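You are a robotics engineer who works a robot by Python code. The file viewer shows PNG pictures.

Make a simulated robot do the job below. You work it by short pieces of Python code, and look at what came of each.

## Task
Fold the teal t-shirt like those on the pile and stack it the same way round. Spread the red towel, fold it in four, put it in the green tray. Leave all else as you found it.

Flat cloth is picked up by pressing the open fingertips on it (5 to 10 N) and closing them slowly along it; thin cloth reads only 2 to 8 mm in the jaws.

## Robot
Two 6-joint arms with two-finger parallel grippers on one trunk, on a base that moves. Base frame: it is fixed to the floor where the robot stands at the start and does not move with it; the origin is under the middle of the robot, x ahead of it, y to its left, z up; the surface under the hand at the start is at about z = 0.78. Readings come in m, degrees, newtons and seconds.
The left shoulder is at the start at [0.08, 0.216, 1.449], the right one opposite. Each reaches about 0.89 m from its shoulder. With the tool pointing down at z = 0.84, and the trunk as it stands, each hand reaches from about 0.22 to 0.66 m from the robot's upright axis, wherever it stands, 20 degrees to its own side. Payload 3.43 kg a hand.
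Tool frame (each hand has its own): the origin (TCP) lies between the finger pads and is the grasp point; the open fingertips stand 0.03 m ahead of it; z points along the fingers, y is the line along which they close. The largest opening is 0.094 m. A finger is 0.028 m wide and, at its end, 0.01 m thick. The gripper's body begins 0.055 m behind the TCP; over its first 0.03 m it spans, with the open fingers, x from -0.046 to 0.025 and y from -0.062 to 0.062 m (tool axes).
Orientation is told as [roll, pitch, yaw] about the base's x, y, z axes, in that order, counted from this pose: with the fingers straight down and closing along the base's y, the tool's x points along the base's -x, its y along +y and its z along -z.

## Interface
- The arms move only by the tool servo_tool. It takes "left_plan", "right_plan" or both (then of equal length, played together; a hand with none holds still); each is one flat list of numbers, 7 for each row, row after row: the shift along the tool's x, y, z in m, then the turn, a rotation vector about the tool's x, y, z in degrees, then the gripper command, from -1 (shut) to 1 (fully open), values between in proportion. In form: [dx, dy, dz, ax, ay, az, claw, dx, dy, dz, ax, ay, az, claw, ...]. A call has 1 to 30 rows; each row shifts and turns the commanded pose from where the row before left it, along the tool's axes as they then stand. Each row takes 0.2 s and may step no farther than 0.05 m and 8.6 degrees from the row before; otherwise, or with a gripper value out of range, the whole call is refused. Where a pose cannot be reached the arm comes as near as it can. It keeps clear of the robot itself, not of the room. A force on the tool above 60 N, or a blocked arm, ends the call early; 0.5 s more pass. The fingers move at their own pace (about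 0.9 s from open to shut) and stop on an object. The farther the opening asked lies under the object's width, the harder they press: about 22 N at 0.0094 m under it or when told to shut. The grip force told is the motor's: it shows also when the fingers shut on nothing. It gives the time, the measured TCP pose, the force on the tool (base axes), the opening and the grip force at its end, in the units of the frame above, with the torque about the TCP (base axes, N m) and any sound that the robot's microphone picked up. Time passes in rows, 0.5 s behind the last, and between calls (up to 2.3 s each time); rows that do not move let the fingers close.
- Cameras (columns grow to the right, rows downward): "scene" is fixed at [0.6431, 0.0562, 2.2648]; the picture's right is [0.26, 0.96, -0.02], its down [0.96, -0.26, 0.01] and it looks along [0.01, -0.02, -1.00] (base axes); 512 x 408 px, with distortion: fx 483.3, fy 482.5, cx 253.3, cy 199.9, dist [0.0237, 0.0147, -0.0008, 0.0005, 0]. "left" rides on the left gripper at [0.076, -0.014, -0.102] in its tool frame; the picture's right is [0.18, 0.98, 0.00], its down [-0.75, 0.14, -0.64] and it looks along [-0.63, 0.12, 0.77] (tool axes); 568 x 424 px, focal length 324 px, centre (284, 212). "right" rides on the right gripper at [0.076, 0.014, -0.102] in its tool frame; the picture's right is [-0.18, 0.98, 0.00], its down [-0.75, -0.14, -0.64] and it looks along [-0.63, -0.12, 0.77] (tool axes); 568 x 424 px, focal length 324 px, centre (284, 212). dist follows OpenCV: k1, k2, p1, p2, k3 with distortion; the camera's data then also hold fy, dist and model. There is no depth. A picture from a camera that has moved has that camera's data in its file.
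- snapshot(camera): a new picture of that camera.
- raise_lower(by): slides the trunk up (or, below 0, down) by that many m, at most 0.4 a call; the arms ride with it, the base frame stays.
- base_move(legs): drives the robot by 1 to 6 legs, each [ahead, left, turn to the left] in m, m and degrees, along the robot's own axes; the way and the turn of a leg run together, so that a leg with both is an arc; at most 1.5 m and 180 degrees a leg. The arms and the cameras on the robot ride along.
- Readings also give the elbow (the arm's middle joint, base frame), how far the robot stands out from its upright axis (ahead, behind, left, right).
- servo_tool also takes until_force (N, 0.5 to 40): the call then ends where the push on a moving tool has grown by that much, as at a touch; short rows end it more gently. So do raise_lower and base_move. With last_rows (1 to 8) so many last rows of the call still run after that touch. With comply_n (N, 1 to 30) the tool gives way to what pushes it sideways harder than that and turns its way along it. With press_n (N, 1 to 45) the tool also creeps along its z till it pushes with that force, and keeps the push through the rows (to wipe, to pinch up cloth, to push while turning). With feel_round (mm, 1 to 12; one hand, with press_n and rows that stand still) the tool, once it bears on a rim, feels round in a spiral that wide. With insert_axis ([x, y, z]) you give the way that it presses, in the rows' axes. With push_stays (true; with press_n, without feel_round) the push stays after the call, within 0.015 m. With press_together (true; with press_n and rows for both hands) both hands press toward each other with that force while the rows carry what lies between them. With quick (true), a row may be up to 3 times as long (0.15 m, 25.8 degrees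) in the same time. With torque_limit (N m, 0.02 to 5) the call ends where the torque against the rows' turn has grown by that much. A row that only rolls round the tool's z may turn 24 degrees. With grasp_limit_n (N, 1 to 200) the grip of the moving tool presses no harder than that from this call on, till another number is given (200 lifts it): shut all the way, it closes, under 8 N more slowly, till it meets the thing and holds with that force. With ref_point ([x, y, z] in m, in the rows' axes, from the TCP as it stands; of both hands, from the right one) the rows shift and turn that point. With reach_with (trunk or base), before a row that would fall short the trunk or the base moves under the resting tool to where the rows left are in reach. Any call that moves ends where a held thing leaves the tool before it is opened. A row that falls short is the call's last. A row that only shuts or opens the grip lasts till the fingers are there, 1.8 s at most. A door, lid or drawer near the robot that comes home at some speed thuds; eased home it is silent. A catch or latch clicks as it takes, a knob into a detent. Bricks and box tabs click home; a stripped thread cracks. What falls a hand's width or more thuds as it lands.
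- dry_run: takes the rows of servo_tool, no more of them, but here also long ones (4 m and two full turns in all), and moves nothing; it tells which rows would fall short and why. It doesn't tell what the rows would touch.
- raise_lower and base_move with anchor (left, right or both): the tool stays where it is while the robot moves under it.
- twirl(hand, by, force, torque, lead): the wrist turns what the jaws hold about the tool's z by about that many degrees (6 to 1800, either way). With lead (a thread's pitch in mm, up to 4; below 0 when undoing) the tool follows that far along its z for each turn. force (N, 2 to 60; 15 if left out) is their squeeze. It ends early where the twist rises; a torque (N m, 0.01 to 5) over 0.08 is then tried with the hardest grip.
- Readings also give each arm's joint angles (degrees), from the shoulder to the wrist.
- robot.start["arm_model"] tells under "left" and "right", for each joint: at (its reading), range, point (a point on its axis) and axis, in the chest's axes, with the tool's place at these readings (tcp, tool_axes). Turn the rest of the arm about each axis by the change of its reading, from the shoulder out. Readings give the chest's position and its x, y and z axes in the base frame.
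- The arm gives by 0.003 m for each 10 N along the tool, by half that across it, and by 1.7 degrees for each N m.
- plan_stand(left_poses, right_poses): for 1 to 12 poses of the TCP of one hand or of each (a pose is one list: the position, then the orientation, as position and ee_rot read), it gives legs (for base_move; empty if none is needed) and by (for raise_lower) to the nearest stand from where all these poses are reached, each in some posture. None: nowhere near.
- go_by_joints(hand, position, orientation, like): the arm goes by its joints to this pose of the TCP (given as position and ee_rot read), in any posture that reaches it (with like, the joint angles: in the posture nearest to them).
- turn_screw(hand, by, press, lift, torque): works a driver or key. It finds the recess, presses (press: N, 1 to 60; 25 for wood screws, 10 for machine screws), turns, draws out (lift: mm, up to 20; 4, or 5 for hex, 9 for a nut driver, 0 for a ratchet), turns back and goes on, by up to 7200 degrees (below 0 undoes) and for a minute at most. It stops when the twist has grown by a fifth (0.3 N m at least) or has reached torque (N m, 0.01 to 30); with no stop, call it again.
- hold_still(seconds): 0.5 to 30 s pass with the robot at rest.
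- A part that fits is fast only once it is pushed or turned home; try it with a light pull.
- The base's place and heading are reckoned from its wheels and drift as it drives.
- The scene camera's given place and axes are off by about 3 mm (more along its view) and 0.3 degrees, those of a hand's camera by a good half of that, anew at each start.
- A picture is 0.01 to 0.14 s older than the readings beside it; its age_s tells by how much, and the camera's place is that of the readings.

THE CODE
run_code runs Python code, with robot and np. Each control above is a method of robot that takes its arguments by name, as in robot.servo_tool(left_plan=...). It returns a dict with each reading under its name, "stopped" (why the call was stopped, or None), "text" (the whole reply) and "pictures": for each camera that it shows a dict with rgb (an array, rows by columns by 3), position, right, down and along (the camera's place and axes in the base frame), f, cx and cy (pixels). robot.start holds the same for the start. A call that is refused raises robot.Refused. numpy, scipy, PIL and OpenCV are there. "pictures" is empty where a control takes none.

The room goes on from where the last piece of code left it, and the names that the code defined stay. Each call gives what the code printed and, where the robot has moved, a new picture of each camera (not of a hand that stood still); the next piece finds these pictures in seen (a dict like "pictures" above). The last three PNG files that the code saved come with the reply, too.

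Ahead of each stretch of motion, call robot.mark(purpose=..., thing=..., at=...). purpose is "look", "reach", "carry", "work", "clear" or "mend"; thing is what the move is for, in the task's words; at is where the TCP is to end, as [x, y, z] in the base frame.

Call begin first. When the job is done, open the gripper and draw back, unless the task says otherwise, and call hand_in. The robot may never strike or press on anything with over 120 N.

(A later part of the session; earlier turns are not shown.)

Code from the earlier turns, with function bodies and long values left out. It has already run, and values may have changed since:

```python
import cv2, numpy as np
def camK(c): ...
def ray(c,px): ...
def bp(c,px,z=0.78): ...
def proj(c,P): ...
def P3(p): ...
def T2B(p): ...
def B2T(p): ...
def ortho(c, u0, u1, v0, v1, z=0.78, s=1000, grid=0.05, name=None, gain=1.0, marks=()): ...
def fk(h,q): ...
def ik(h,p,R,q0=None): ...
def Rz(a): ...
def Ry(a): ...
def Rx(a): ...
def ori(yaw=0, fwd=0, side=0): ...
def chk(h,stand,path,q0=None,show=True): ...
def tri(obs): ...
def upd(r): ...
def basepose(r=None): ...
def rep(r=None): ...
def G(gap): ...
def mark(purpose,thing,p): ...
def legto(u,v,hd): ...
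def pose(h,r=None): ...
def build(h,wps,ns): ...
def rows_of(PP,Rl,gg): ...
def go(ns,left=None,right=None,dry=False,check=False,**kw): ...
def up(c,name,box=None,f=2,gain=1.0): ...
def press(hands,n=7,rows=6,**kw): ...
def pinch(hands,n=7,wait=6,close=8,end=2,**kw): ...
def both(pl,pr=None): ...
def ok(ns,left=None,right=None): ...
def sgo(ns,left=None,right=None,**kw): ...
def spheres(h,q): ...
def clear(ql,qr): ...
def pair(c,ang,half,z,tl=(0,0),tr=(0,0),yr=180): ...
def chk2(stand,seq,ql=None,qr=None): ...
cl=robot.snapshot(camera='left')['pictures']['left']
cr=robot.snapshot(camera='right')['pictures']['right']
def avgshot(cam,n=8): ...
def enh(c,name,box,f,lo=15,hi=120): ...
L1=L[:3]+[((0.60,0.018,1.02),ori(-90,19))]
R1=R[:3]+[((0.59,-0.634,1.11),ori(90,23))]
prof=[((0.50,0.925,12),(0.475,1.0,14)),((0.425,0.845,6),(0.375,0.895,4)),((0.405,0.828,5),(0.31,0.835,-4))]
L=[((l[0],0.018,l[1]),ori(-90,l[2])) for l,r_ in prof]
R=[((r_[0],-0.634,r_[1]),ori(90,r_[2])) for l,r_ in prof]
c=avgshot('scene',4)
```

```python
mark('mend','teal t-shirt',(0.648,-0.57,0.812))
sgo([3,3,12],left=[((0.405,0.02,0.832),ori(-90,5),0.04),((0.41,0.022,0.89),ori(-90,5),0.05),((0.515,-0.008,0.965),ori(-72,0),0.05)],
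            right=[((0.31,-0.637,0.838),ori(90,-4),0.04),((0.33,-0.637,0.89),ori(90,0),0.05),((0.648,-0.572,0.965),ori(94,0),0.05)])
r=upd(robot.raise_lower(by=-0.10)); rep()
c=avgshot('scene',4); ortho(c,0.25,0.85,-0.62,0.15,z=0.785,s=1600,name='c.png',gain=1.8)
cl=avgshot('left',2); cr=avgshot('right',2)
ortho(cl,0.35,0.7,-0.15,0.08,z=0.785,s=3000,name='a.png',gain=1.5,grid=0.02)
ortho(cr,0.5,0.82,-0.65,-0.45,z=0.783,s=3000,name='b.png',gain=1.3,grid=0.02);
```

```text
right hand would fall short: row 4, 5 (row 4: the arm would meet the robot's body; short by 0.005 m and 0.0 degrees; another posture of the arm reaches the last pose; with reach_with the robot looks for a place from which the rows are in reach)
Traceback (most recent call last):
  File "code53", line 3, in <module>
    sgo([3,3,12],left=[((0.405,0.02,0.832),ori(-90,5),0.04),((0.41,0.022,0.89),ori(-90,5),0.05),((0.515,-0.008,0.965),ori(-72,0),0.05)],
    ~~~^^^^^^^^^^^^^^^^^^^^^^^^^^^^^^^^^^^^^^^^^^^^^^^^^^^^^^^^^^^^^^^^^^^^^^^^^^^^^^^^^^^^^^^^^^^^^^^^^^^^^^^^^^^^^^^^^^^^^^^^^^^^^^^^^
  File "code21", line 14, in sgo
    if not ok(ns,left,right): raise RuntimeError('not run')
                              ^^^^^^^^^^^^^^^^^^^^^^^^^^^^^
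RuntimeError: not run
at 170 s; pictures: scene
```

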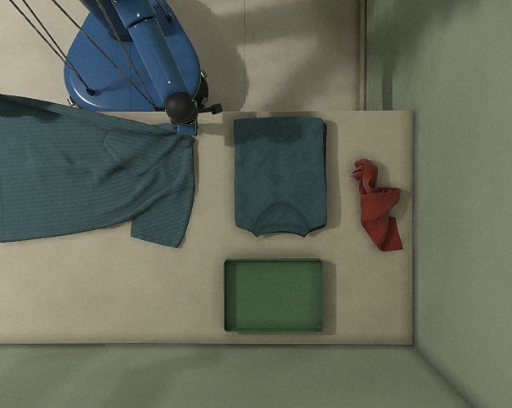

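```python
mark('mend','teal t-shirt',(0.648,-0.57,0.812))
sgo([3,3,12],left=[((0.405,0.02,0.832),ori(-90,5),0.04),((0.41,0.022,0.89),ori(-90,5),0.05),((0.515,-0.008,0.965),ori(-72,0),0.05)],
            right=[((0.314,-0.645,0.838),ori(90,-5),0.04),((0.36,-0.65,0.885),ori(90,-4),0.05),((0.648,-0.572,0.965),ori(94,0),0.05)])
r=upd(robot.raise_lower(by=-0.10)); rep()
c=avgshot('scene',4); ortho(c,0.25,0.85,-0.62,0.15,z=0.785,s=1600,name='c.png',gain=1.8)
cl=avgshot('left',2); cr=avgshot('right',2)
ortho(cl,0.35,0.7,-0.15,0.08,z=0.785,s=3000,name='a.png',gain=1.5,grid=0.02)
ortho(cr,0.5,0.82,-0.65,-0.45,z=0.783,s=3000,name='b.png',gain=1.3,grid=0.02);
```

```text
t 173.8 stopped None base [ 0.046 -0.317  0.37   1.502]
  left [ 0.5153 -0.0076  0.9651] ypr [-72.    0.2   0.1] F [-0.6 -2.1 -1.1] gap 0.0504 gf 0.1 q [  13    7    0   94    0 -101  -85]
  right [ 0.6488 -0.5718  0.9652] ypr [93.9 -0.2  0.2] F [ 1.3 -0.5  1.6] gap 0.0497 gf 0.0 q [  5  29   0  62   0 -91 -99]
  | left joints allow a turn about the tool's z of: [80.0, -250.0]
  | right joints allow a turn about the tool's z of: [270.0, -70.0]
t 175.6 stopped None base [ 0.046 -0.317  0.37   1.402]
  left [ 0.5156 -0.0074  0.8653] ypr [-72.    0.2   0.1] F [ 0.6  0.1 -0.6] gap 0.0504 gf 0.1 q [  13    7    0   94    0 -101  -85]
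  right [ 0.649  -0.572   0.8654] ypr [93.9 -0.2  0.2] F [-1.9  0.7  1.2] gap 0.0497 gf 0.1 q [  5  28   0  63   0 -91 -99]
at 176 s; pictures: scene, right, left, c.png, a.png, b.png
```

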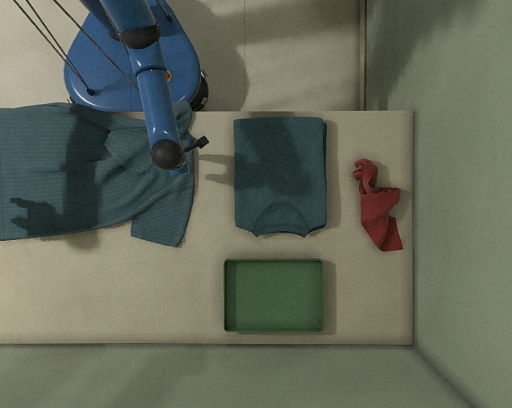

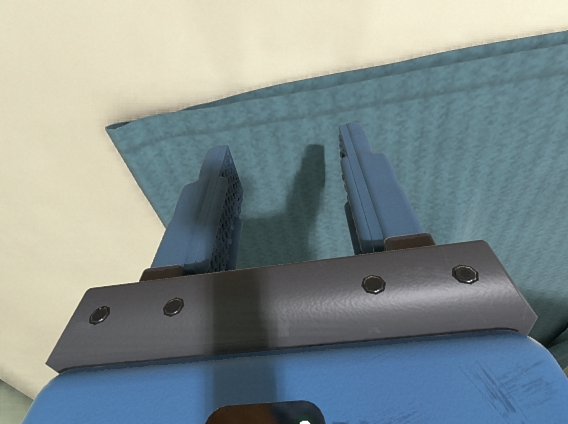

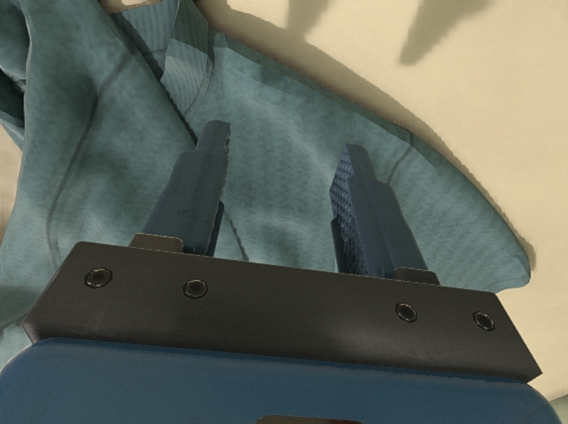

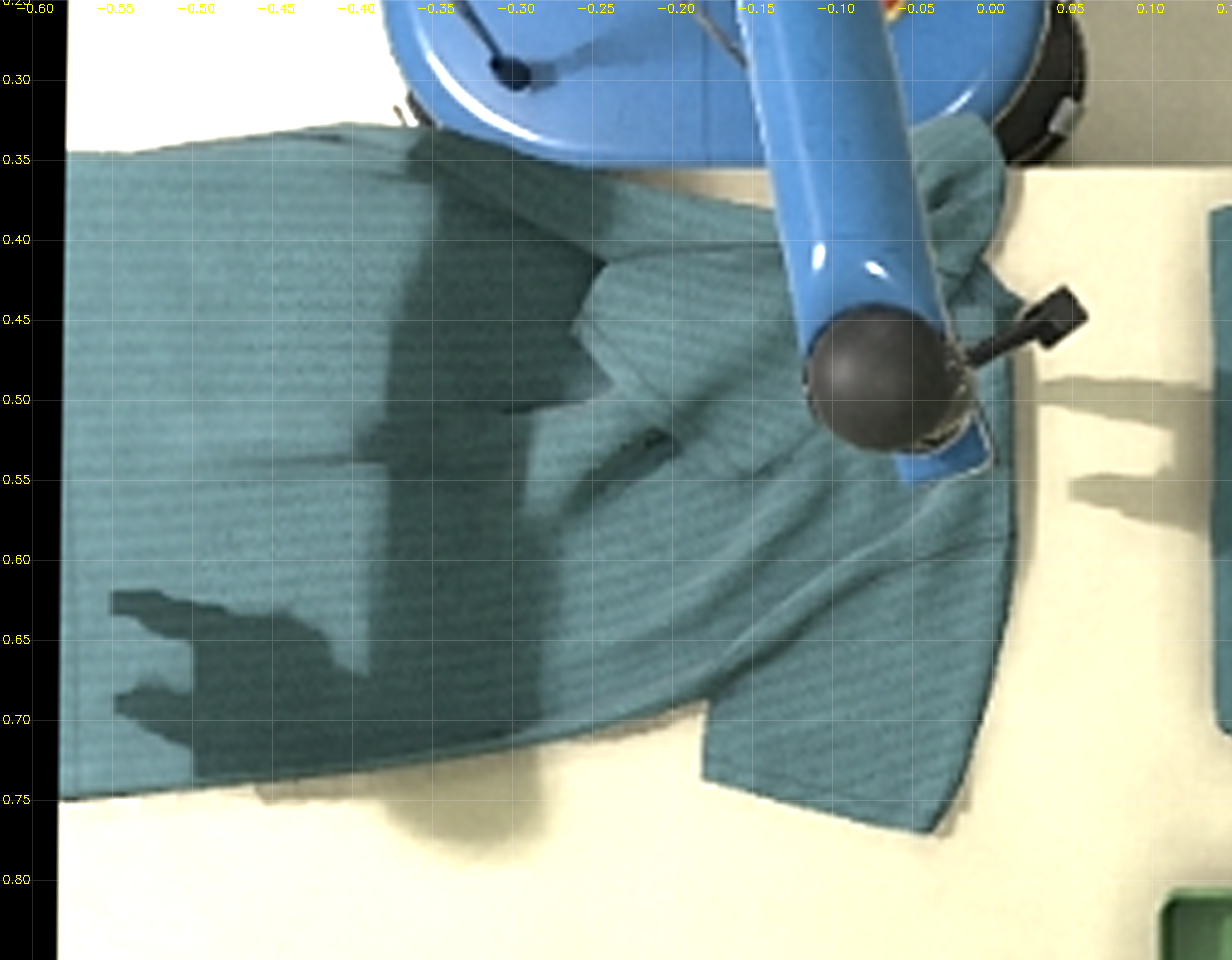

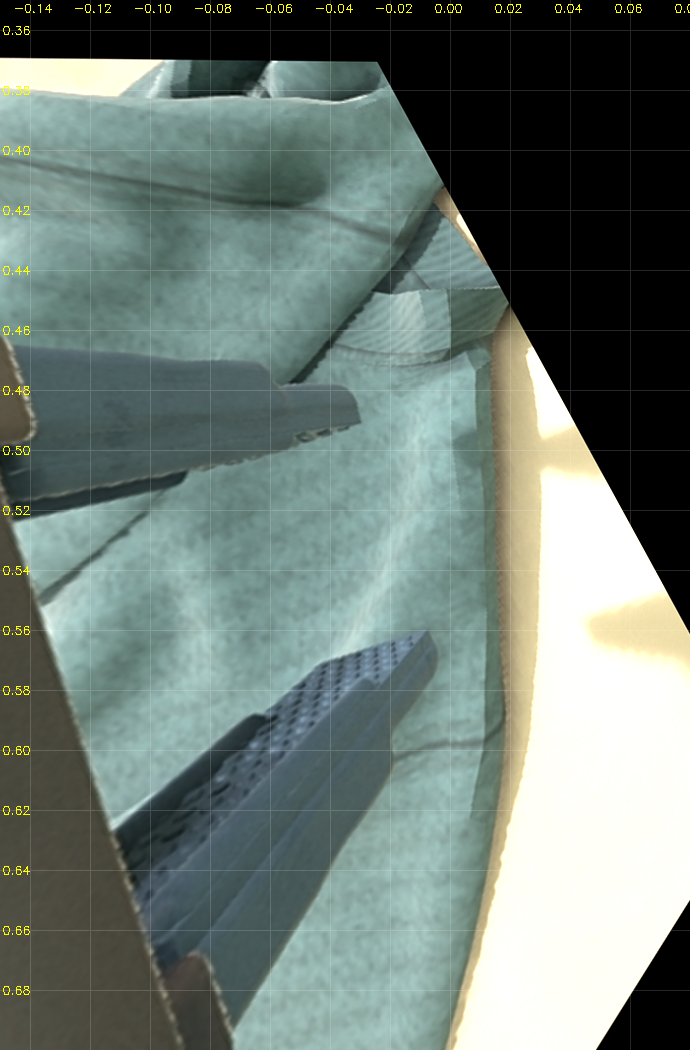

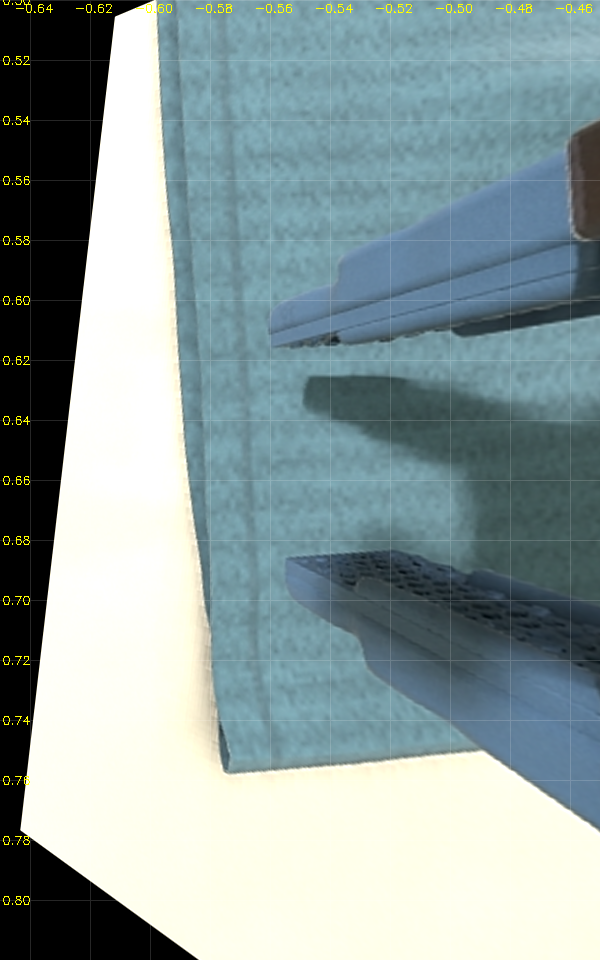

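```python
mark('mend','teal t-shirt',(0.646,-0.564,0.812))
sgo([4],left=[((0.525,-0.008,0.822),ori(-72,0),0.05)],right=[((0.646,-0.564,0.82),ori(94,0),0.05)])
pinch(['left','right'],7,wait=5,close=8,end=1)
up(robot.snapshot(camera='right')['pictures']['right'],'a.png',(190,70,380,200),5,1.3); up(robot.snapshot(camera='left')['pictures']['left'],'b.png',(150,20,430,220),4,1.5)
```

```text
t 176.7 stopped None base [ 0.046 -0.317  0.37   1.402]
  left [ 0.5255 -0.0082  0.8215] ypr [-71.7   0.   -0.2] F [ 0.1  0.8 -0.3] gap 0.0504 gf 0.1 q [ 12   9   0  84   0 -93 -84]
  right [ 0.6456 -0.564   0.8191] ypr [93.9 -0.2  0.2] F [-0.8 -0.7  1.6] gap 0.0497 gf 0.1 q [  4  29   0  53   0 -82 -98]
  | left joints allow a turn about the tool's z of: [80.0, -250.0]
  | right joints allow a turn about the tool's z of: [270.0, -70.0]
t 182.3 stopped None base [ 0.046 -0.317  0.37   1.402]
  left [ 0.525  -0.0079  0.8124] ypr [-71.8  -0.1   0.3] F [ 0.5 -1.3  8.3] gap 0.004 gf 20.1 q [ 12   9   0  82   0 -90 -84]
  right [ 0.6453 -0.5645  0.8132] ypr [94.3  0.2 -0.1] F [-0.6  0.4  6.1] gap 0.004 gf 22.0 q [  4  30   0  51   0 -80 -98]
  | left joints allow a turn about the tool's z of: [80.0, -250.0]
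  | right joints allow a turn about the tool's z of: [270.0, -70.0]
at 182 s; pictures: scene, right, left, a.png, b.png
```

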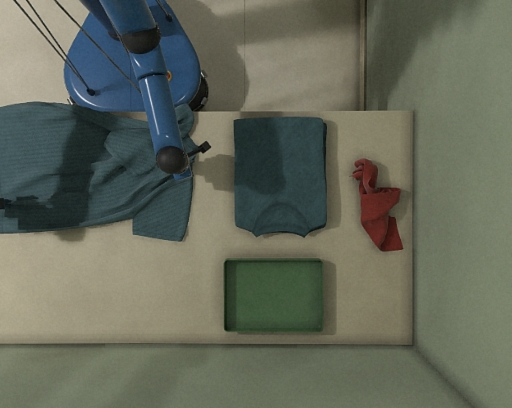

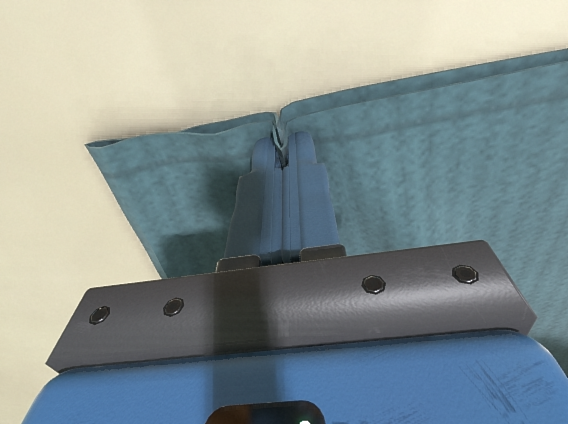

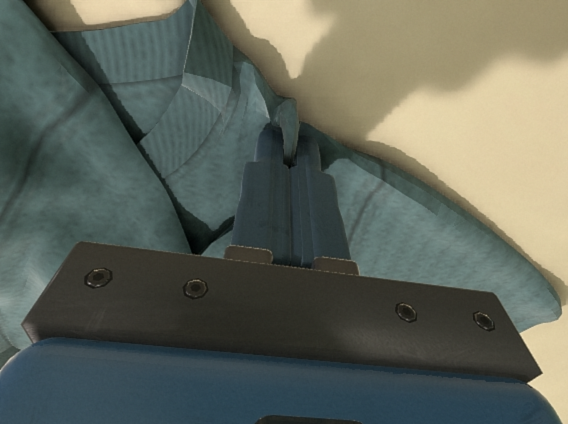

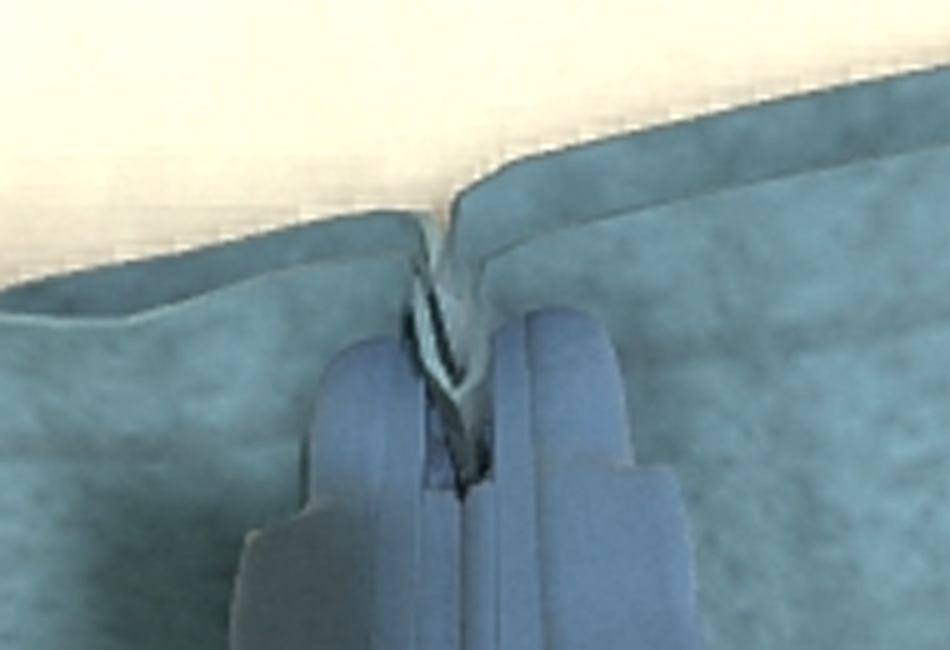

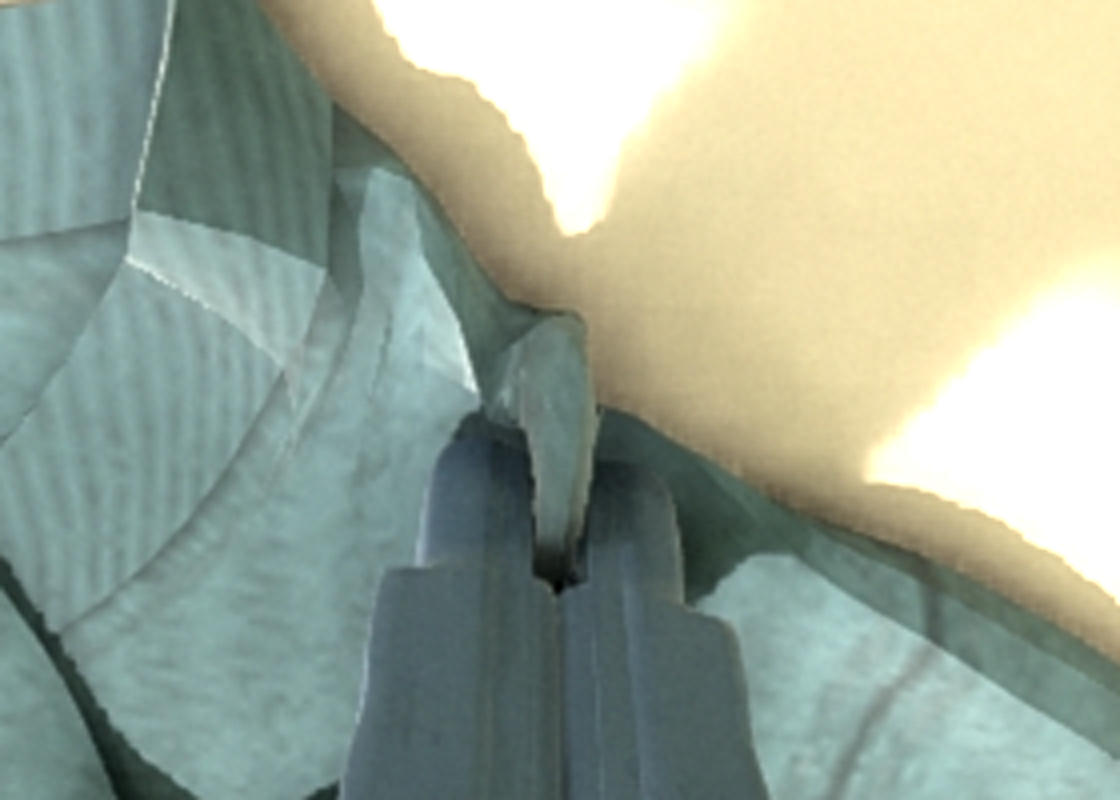

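```python
mark('mend','teal t-shirt',(0.65,-0.62,1.365))
r=upd(robot.raise_lower(by=0.10)); rep()
prof=[(0.99,0.57,0.62,8),(1.15,0.60,0.61,27),(1.365,0.65,0.65,48)]
L=[((ul,-0.002,z),ori(-90 if i else -82,f)) for i,(z,ul,ur,f) in enumerate(prof)]; R=[((ur,-0.621 if i else -0.612,z),ori(90,f)) for i,(z,ul,ur,f) in enumerate(prof)]
sgo([5,7,9],L,R)
enh(avgshot('scene',3),'a.png',(0,130,230,290),6,15,150)
```

```text
t 184.1 stopped None base [ 0.046 -0.317  0.37   1.502]
  left [ 0.5253 -0.0084  0.9075] ypr [-71.7   0.1  -0.1] F [ 0.4 -1.1 -1.9] gap 0.0039 gf 20.2 q [ 12   9   0  81   0 -90 -84]
  right [ 0.6455 -0.564   0.9099] ypr [94.3  0.2  0.1] F [ 0.4  1.7 -0.6] gap 0.004 gf 22.4 q [  4  30   0  50   0 -80 -98]
t 189.0 stopped None base [ 0.046 -0.317  0.37   1.502]
  left [ 0.651  -0.0018  1.3653] ypr [-90.1  -0.2  47.9] F [ 0.8 -2.3 -4.4] gap 0.0039 gf 20.5 q [  14   34    0  124   12 -111  -96]
  right [ 0.6492 -0.6222  1.365 ] ypr [ 89.9  -0.4 -47.8] F [-2.1  2.3  1.1] gap 0.0039 gf 22.3 q [  14   34    0  125   11 -112  -95]
  | left joints allow a turn about the tool's z of: [70.0, -260.0]
  | right joints allow a turn about the tool's z of: [260.0, -70.0]
at 189 s; pictures: scene, right, left, a.png
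```

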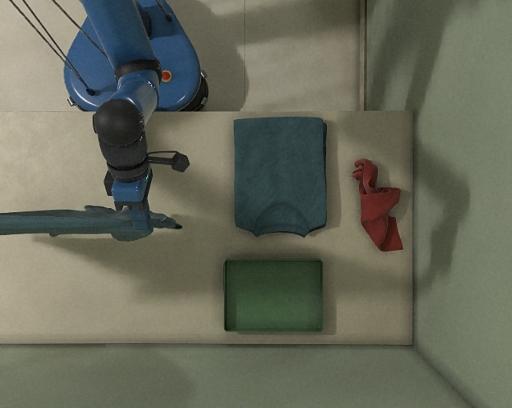

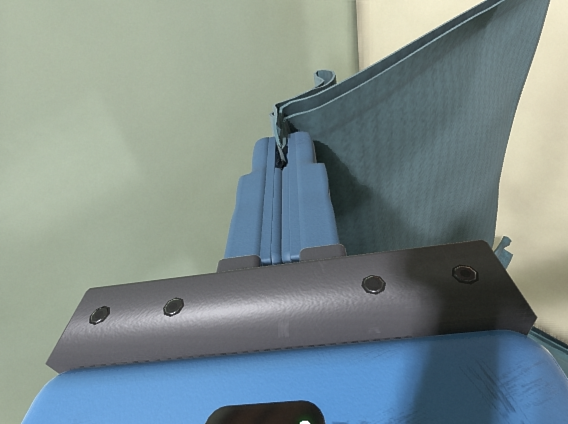

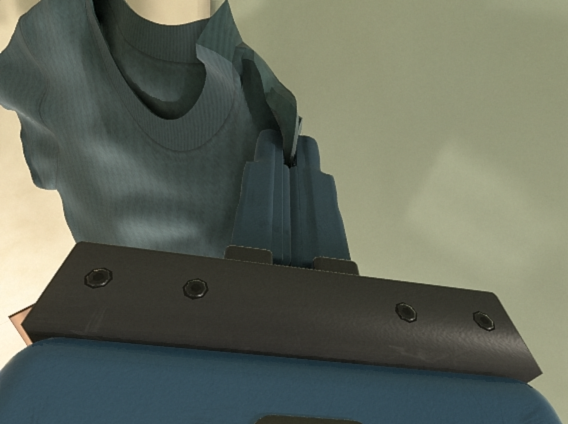

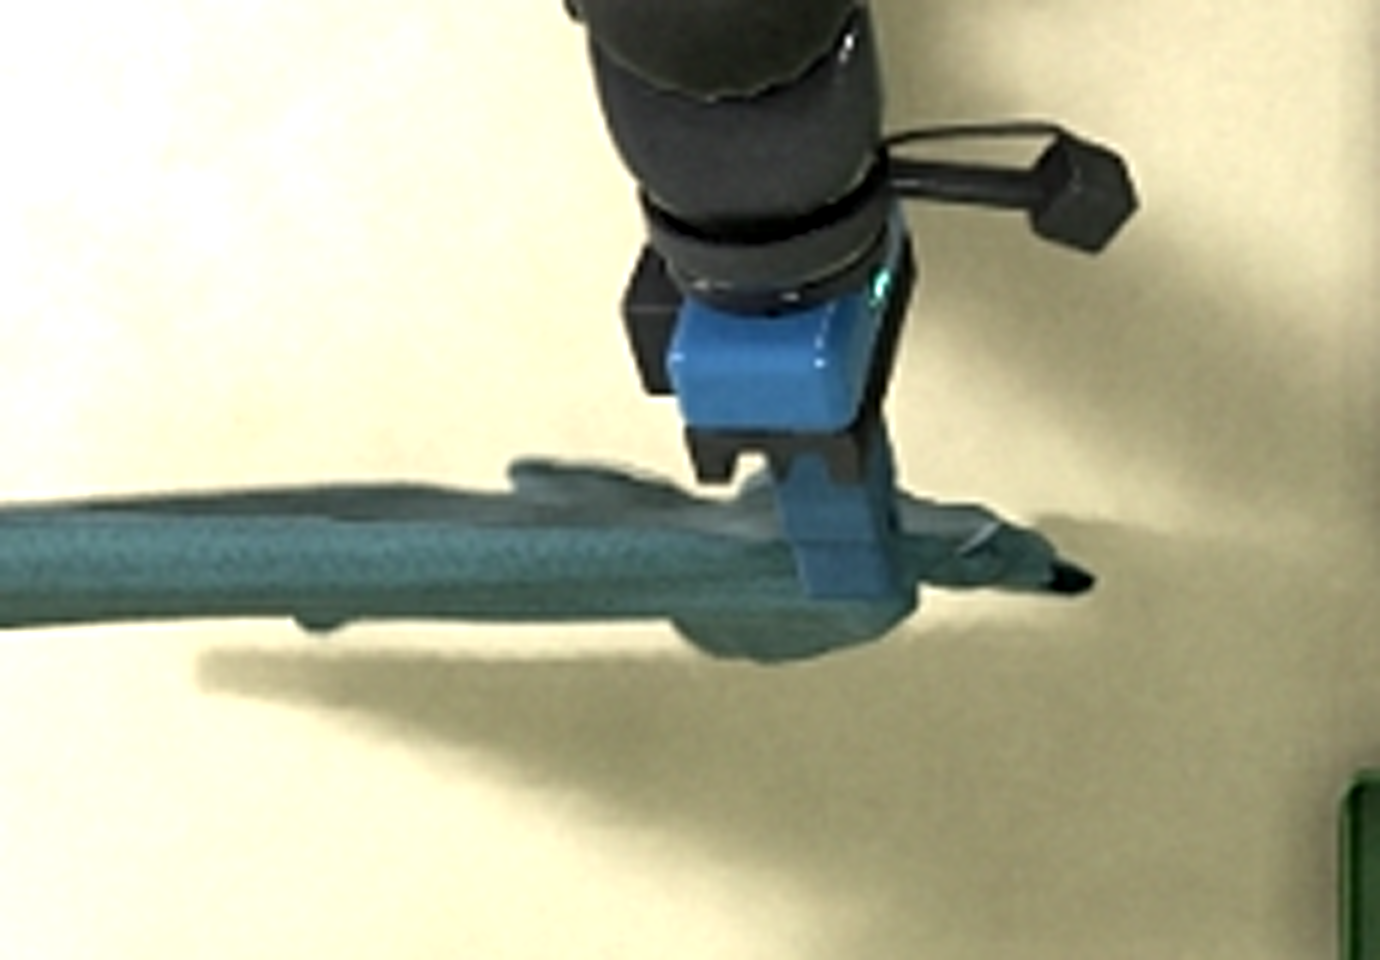

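```python
vl,vr=-0.002,-0.621
prof=[(0.647,1.317,44),(0.592,1.259,39),(0.49,1.168,30),(0.397,1.072,14)]
L=[((u,vl,z),ori(-90,f)) for u,z,f in prof]; R=[((u,vr,z),ori(90,f)) for u,z,f in prof]
mark('work','teal t-shirt',R[-1][0])
sgo([3,5,8,8],L,R)
c=avgshot('scene',4); ortho(c,0.25,0.85,-0.62,0.15,z=0.785,s=1600,name='c.png',gain=1.8);
```

```text
t 195.2 stopped None base [ 0.046 -0.317  0.37   1.502]
  left [ 0.3959 -0.0016  1.0718] ypr [-89.9   0.2  14. ] F [ 0.5 -2.7 -0.7] gap 0.0039 gf 20.2 q [  23  -14    0  135    6 -107 -111]
  right [ 0.3982 -0.6215  1.0717] ypr [ 90.    0.2 -14.4] F [1.5 2.2 1.6] gap 0.0039 gf 22.1 q [  23  -15    0  135    6 -107 -110]
  | left joints allow a turn about the tool's z of: [60.0, -280.0]
  | right joints allow a turn about the tool's z of: [280.0, -60.0]
at 196 s; pictures: scene, right, left, c.png
```

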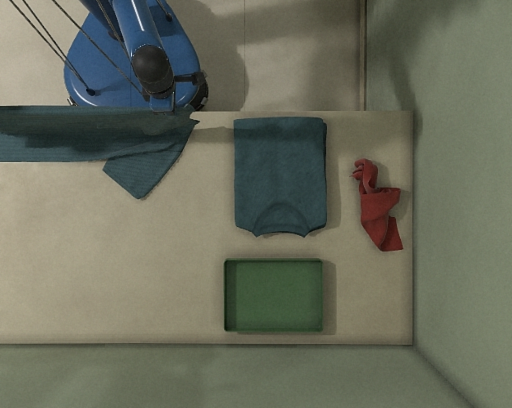

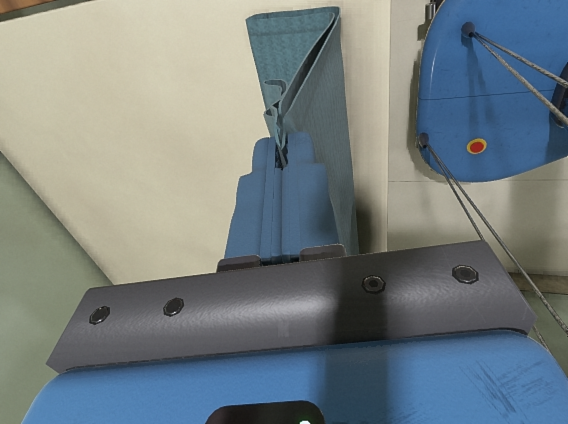

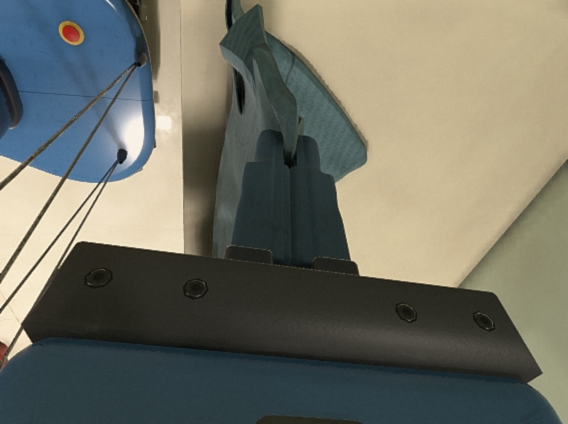

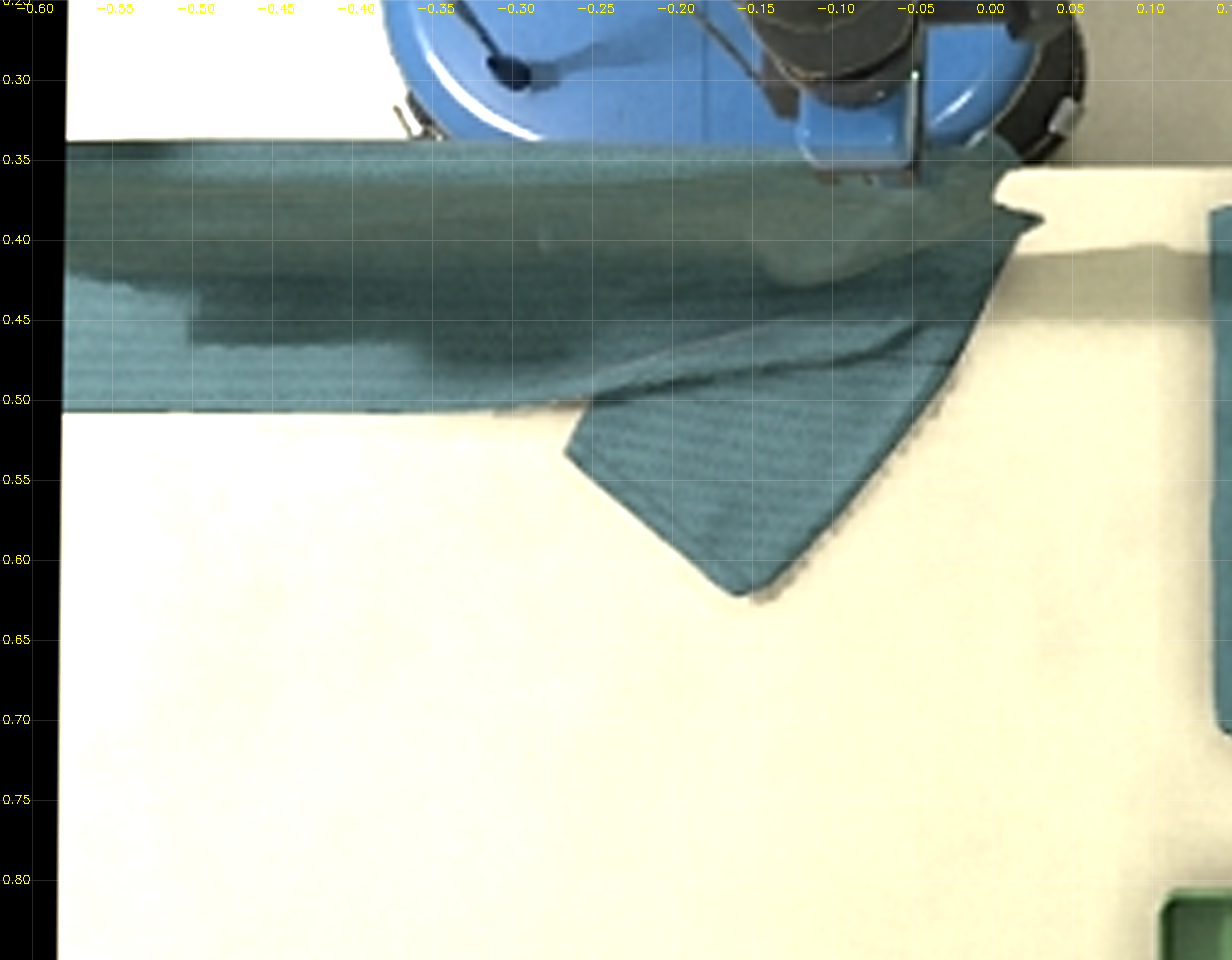

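```python
prof=[(0.415,1.032,11),(0.48,0.975,7),(0.56,0.91,2)]
L=[((u,vl,z),ori(-90,f)) for u,z,f in prof]; R=[((u,vr,z),ori(90,f)) for u,z,f in prof]
mark('work','teal t-shirt',(0.68,vr,0.826))
sgo([3,5,6],L,R)
r=upd(robot.raise_lower(by=-0.125,anchor='both')); rep()
prof=[(0.645,0.848,0),(0.678,0.827,-3)]
L=[((u,vl,z),ori(-90,f)) for u,z,f in prof]; R=[((u,vr,z),ori(90,f)) for u,z,f in prof]
sgo([6,4],L,R)
c=avgshot('scene',4); ortho(c,0.3,0.85,-0.62,0.15,z=0.79,s=1600,name='c.png',gain=1.8);
```

```text
t 199.3 stopped None base [ 0.046 -0.317  0.37   1.502]
  left [ 0.5605 -0.0024  0.9098] ypr [-90.1  -0.3   2.3] F [-0.6 -3.   0.8] gap 0.0038 gf 20.7 q [  12   13    0   76    1  -87 -103]
  right [ 0.56   -0.6211  0.9089] ypr [90.1  0.2 -1.9] F [-2.3  3.5  1.4] gap 0.0038 gf 21.9 q [  12   13    0   76    0  -87 -102]
  | left joints allow a turn about the tool's z of: [70.0, -270.0]
  | right joints allow a turn about the tool's z of: [270.0, -70.0]
t 201.7 stopped None base [ 0.046 -0.317  0.37   1.379]
  left [ 0.5606 -0.0021  0.9117] ypr [-90.1  -0.3   2.1] F [ 0.4 -2.7 -0.6] gap 0.0038 gf 20.2 q [  12   15    0   96    1 -109 -103]
  right [ 0.5596 -0.6219  0.9104] ypr [90.2  0.2 -2. ] F [-2.3  3.4 -0.2] gap 0.0038 gf 22.0 q [  12   14    0   97    0 -109 -102]
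t 204.3 stopped None base [ 0.046 -0.317  0.37   1.379]
  left [ 0.6776 -0.0013  0.8256] ypr [-89.6   0.   -2.8] F [-1.8 -2.7 -1.3] gap 0.0038 gf 20.1 q [ 10  41   0  38   0 -81 -99]
  right [ 0.6777 -0.6209  0.825 ] ypr [89.7  0.   2.9] F [1.  2.3 0.4] gap 0.0038 gf 22.2 q [ 10  40   0  39   0 -82 -99]
  | left joints allow a turn about the tool's z of: [70.0, -270.0]
  | right joints allow a turn about the tool's z of: [270.0, -70.0]
at 205 s; pictures: scene, right, left, c.png
```

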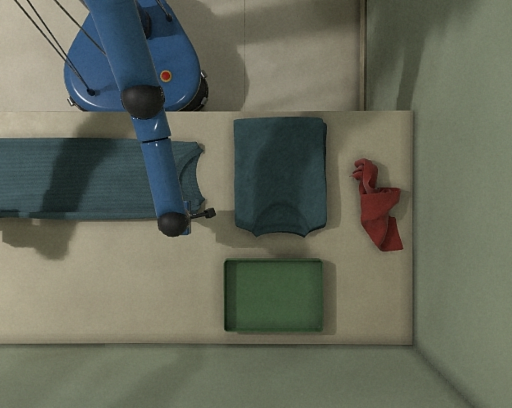

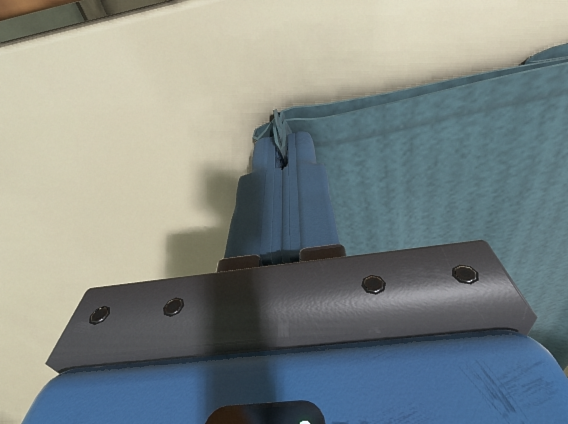

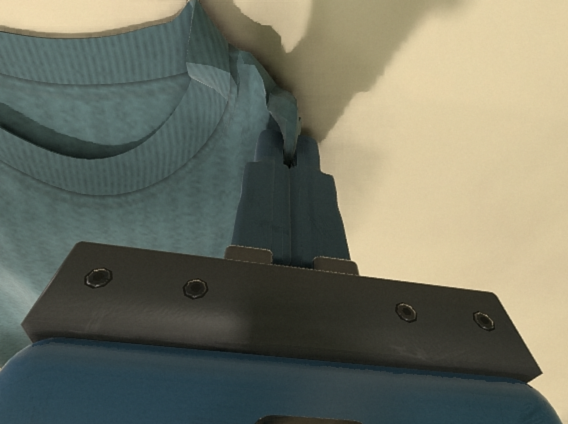

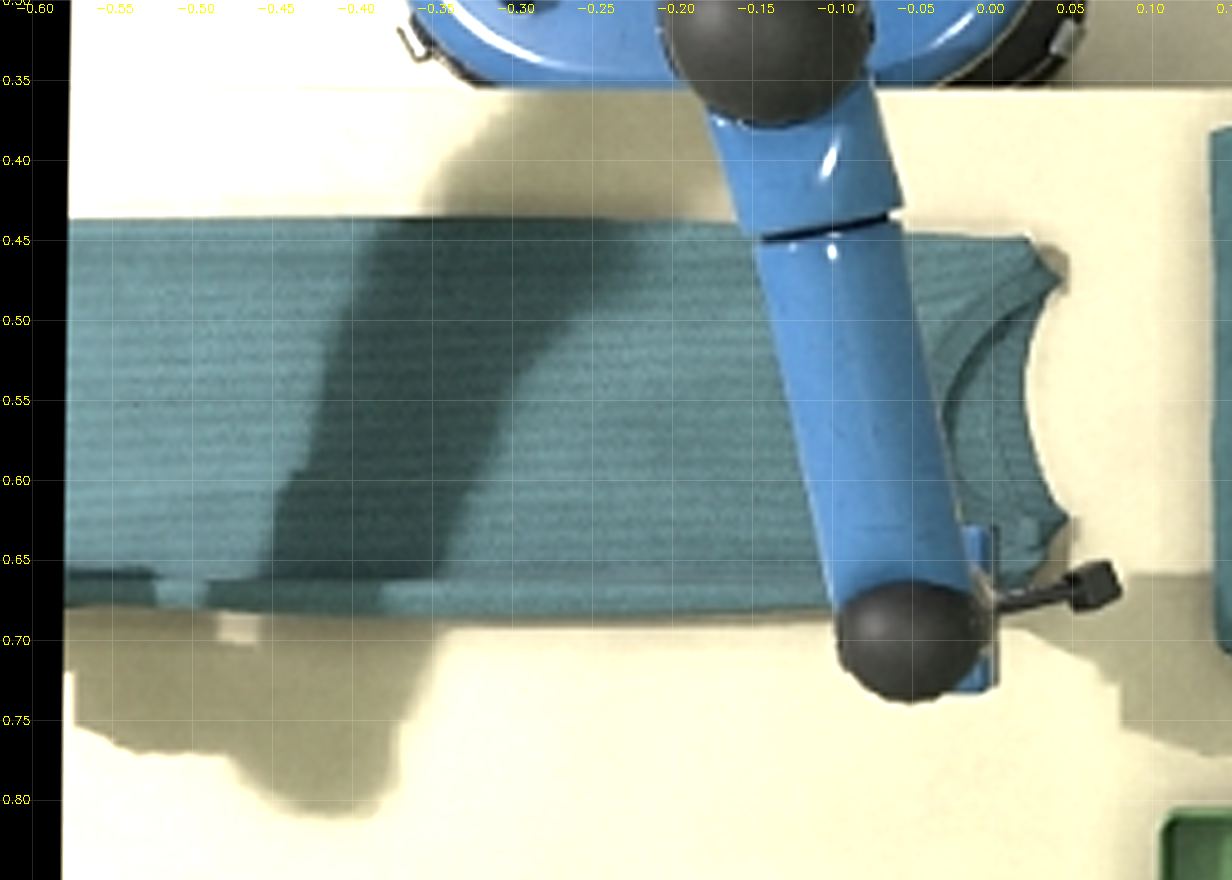

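```python
print('flap corner',B2T(bp(seen['right'],[(521,63)],0.783)).round(3))
mark('work','teal t-shirt',(0.715,vr,0.83))
sgo([4,3],left=[((0.705,vl,0.845),ori(-90,8)),((0.722,vl,0.83),ori(-90,14))],right=[((0.70,vr,0.845),ori(90,8)),((0.714,vr,0.83),ori(90,14))])
c=avgshot('scene',4); ortho(c,0.3,0.85,-0.62,0.15,z=0.79,s=1600,name='c.png',gain=1.8);
```

```text
flap corner [[ 0.565 -0.637  0.783]]
t 206.4 stopped None base [ 0.046 -0.317  0.37   1.379]
  left [ 0.7217 -0.0023  0.8305] ypr [-90.1   0.   13.6] F [ 0.7 -3.3 -0.5] gap 0.0038 gf 20.0 q [  10   37    0   45    2  -68 -101]
  right [ 0.7131 -0.6211  0.8305] ypr [ 90.2  -0.2 -13.9] F [-1.9  1.6  3.7] gap 0.0038 gf 22.8 q [  10   34    0   51    3  -71 -100]
  | left joints allow a turn about the tool's z of: [70.0, -270.0]
  | right joints allow a turn about the tool's z of: [270.0, -70.0]
at 207 s; pictures: scene, right, left, c.png
```

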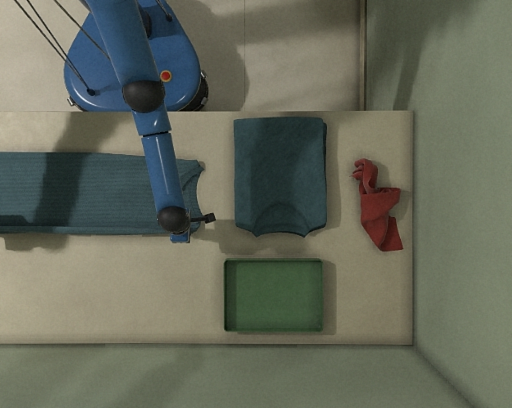

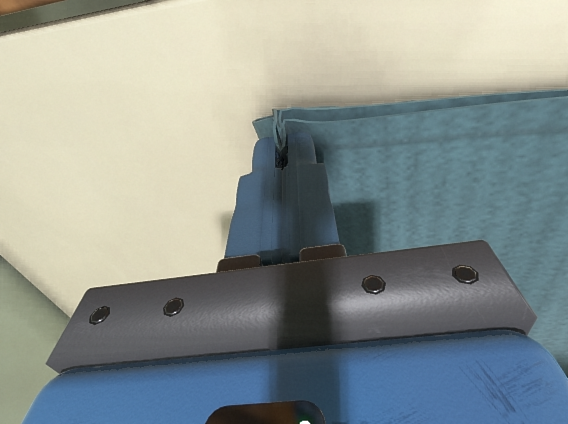

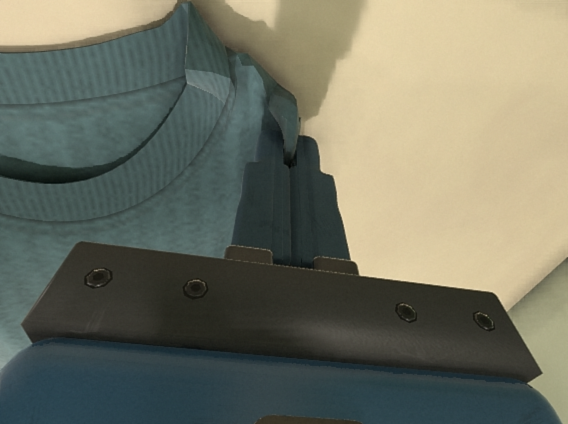

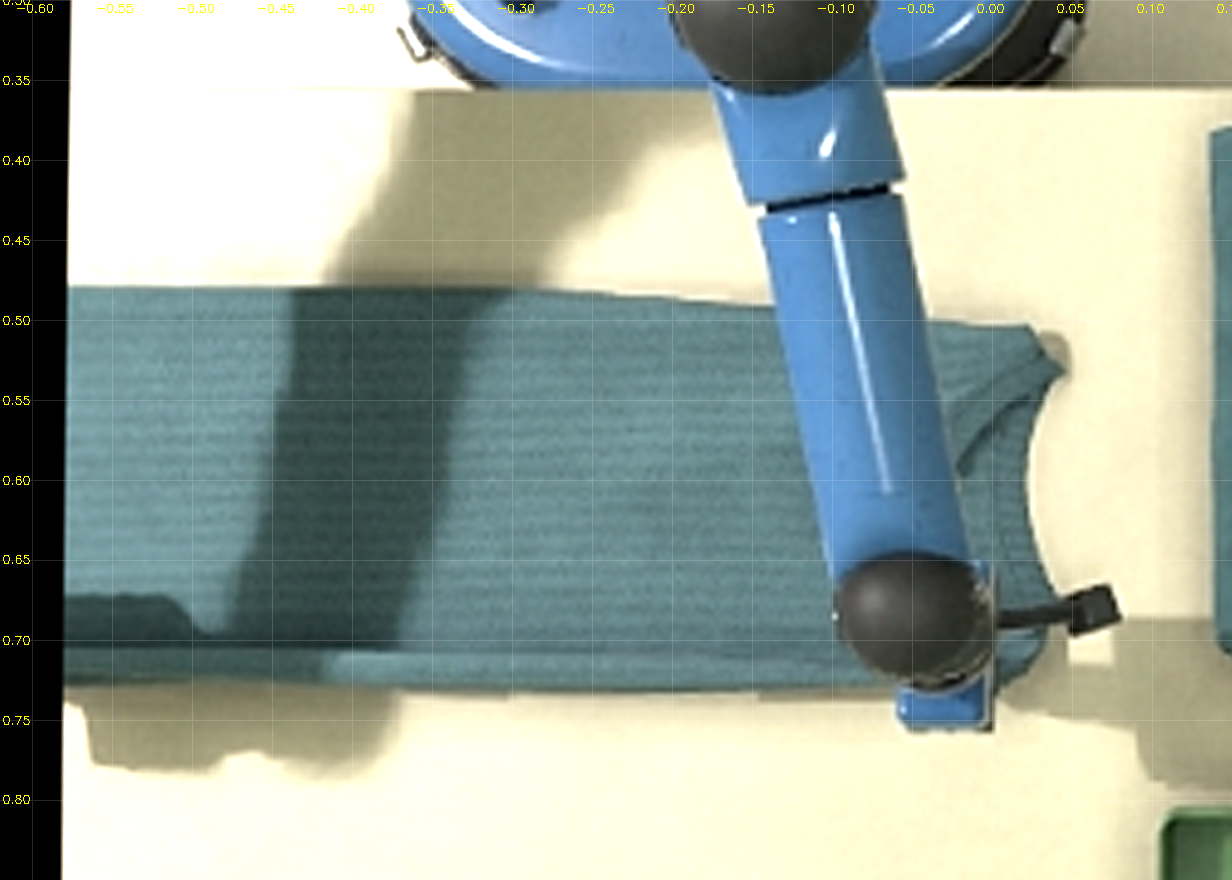

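```python
mark('mend','teal t-shirt',(0.39,vr,1.07))
r=upd(robot.raise_lower(by=0.07)); rep()
prof=[(0.65,0.99,10),(0.56,1.05,14),(0.48,1.065,17),(0.392,1.07,22)]
L=[((u,vl,z+0.003*i),ori(-90,f)) for i,(u,z,f) in enumerate(prof)]; R=[((u,vr,z),ori(90,f)) for u,z,f in prof]
sgo([5,5,4,6],L,R)
c=avgshot('scene',4); ortho(c,0.25,0.85,-0.62,0.15,z=0.785,s=1600,name='c.png',gain=1.8);
```

```text
t 208.0 stopped None base [ 0.046 -0.317  0.37   1.447]
  left [ 0.7213 -0.0026  0.8994] ypr [-90.1   0.1  13.7] F [ 1.1 -1.7 -2. ] gap 0.0038 gf 20.1 q [  10   36    0   46    2  -69 -101]
  right [ 0.7136 -0.621   0.8996] ypr [ 90.2  -0.1 -13.8] F [-0.7  3.4  0. ] gap 0.0038 gf 21.9 q [  10   34    0   51    3  -71 -100]
t 212.6 stopped None base [ 0.046 -0.317  0.37   1.447]
  left [ 0.3908 -0.0013  1.0793] ypr [-90.1  -0.1  21.7] F [ 2.2 -1.8 -2.3] gap 0.0038 gf 19.7 q [  27  -14    0  145   11 -112 -112]
  right [ 0.3915 -0.6208  1.0715] ypr [ 90.1  -0.2 -21.7] F [-0.8  2.4  1.7] gap 0.0038 gf 21.7 q [  26  -15    0  145   10 -110 -111]
  | left joints allow a turn about the tool's z of: [60.0, -280.0]
  | right joints allow a turn about the tool's z of: [280.0, -60.0]
at 213 s; pictures: scene, right, left, c.png
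```

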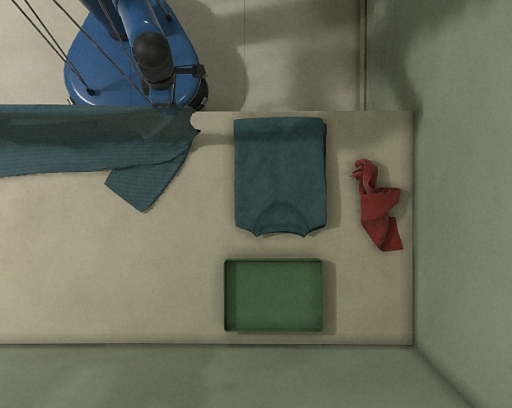

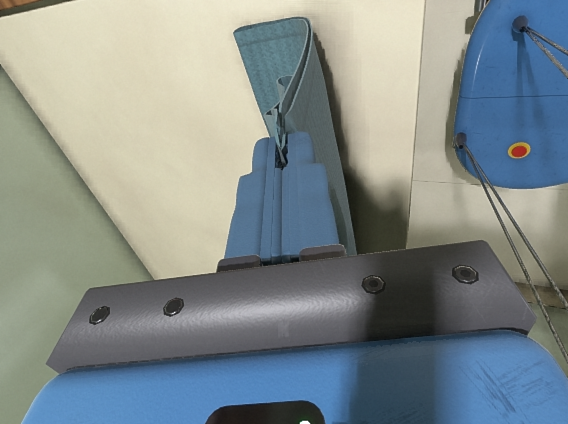

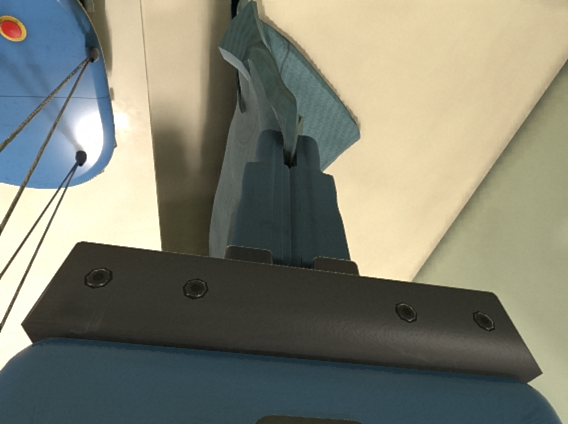

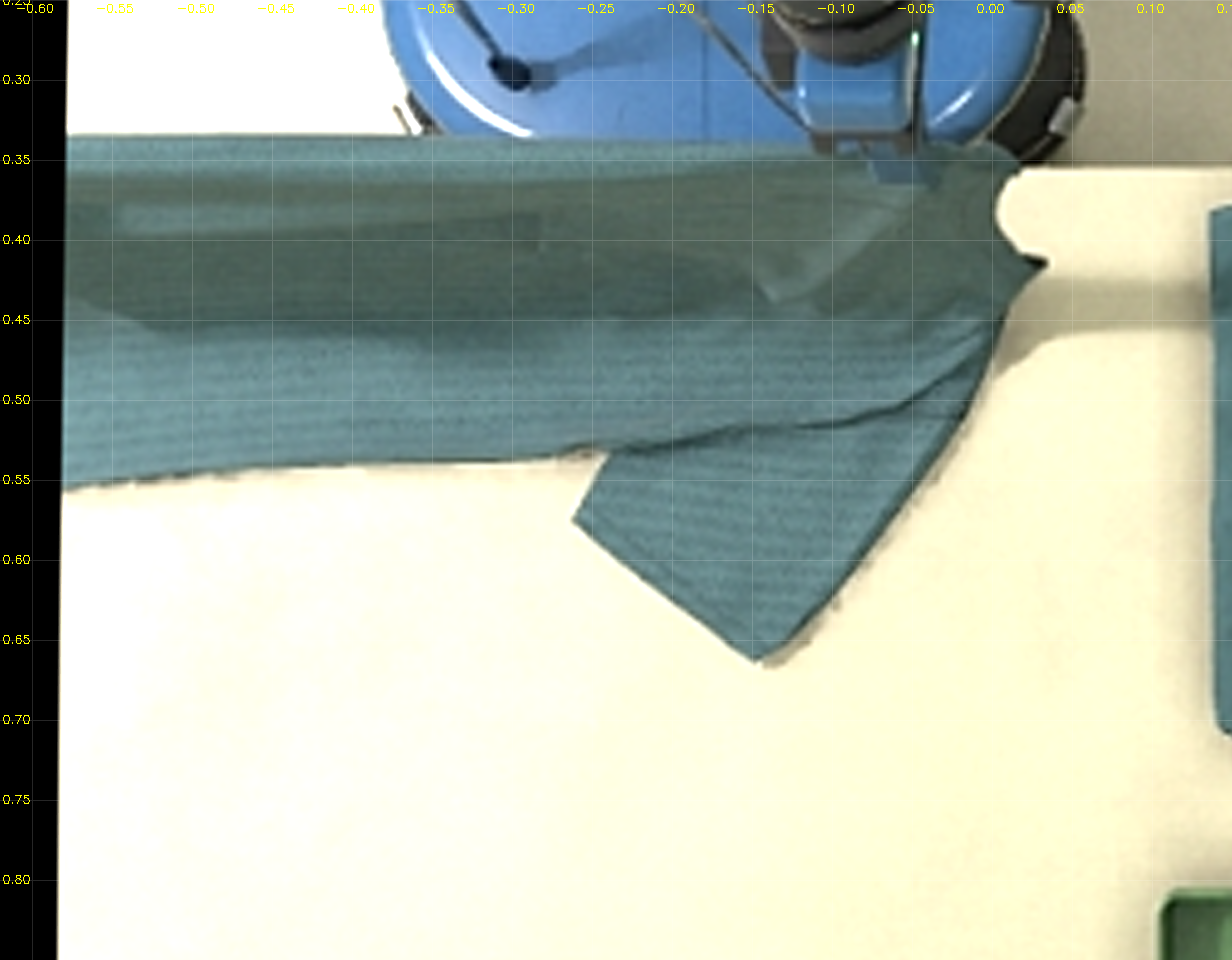

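```python
def tipto(ut,h,f): return (ut-0.03*np.sin(np.radians(f)),0.78+h+0.03*np.cos(np.radians(f)),f)
prof=[tipto(0.478,0.268,21),tipto(0.535,0.211,13),tipto(0.61,0.136,8),tipto(0.66,0.086,8)]
L=[((u,vl,z),ori(-90,f)) for u,z,f in prof]; R=[((u,vr,z),ori(90,f)) for u,z,f in prof]
mark('work','teal t-shirt',(0.72,vr,0.828))
sgo([6,5,6,4],L,R)
c=avgshot('scene',4); ortho(c,0.3,0.85,-0.62,0.15,z=0.79,s=1600,name='c.png',gain=1.8);
```

```text
t 218.2 stopped None base [ 0.046 -0.317  0.37   1.447]
  left [ 0.6578 -0.0015  0.8968] ypr [-90.    0.2   8.2] F [-0.5 -2.6 -0.8] gap 0.0038 gf 20.3 q [  10   26    0   64    1  -82 -101]
  right [ 0.658  -0.6224  0.8958] ypr [90.   0.2 -8.3] F [-3.1  2.7  1.9] gap 0.0038 gf 21.6 q [  11   26    0   64    1  -82 -101]
  | left joints allow a turn about the tool's z of: [70.0, -270.0]
  | right joints allow a turn about the tool's z of: [270.0, -70.0]
at 219 s; pictures: scene, right, left, c.png
```

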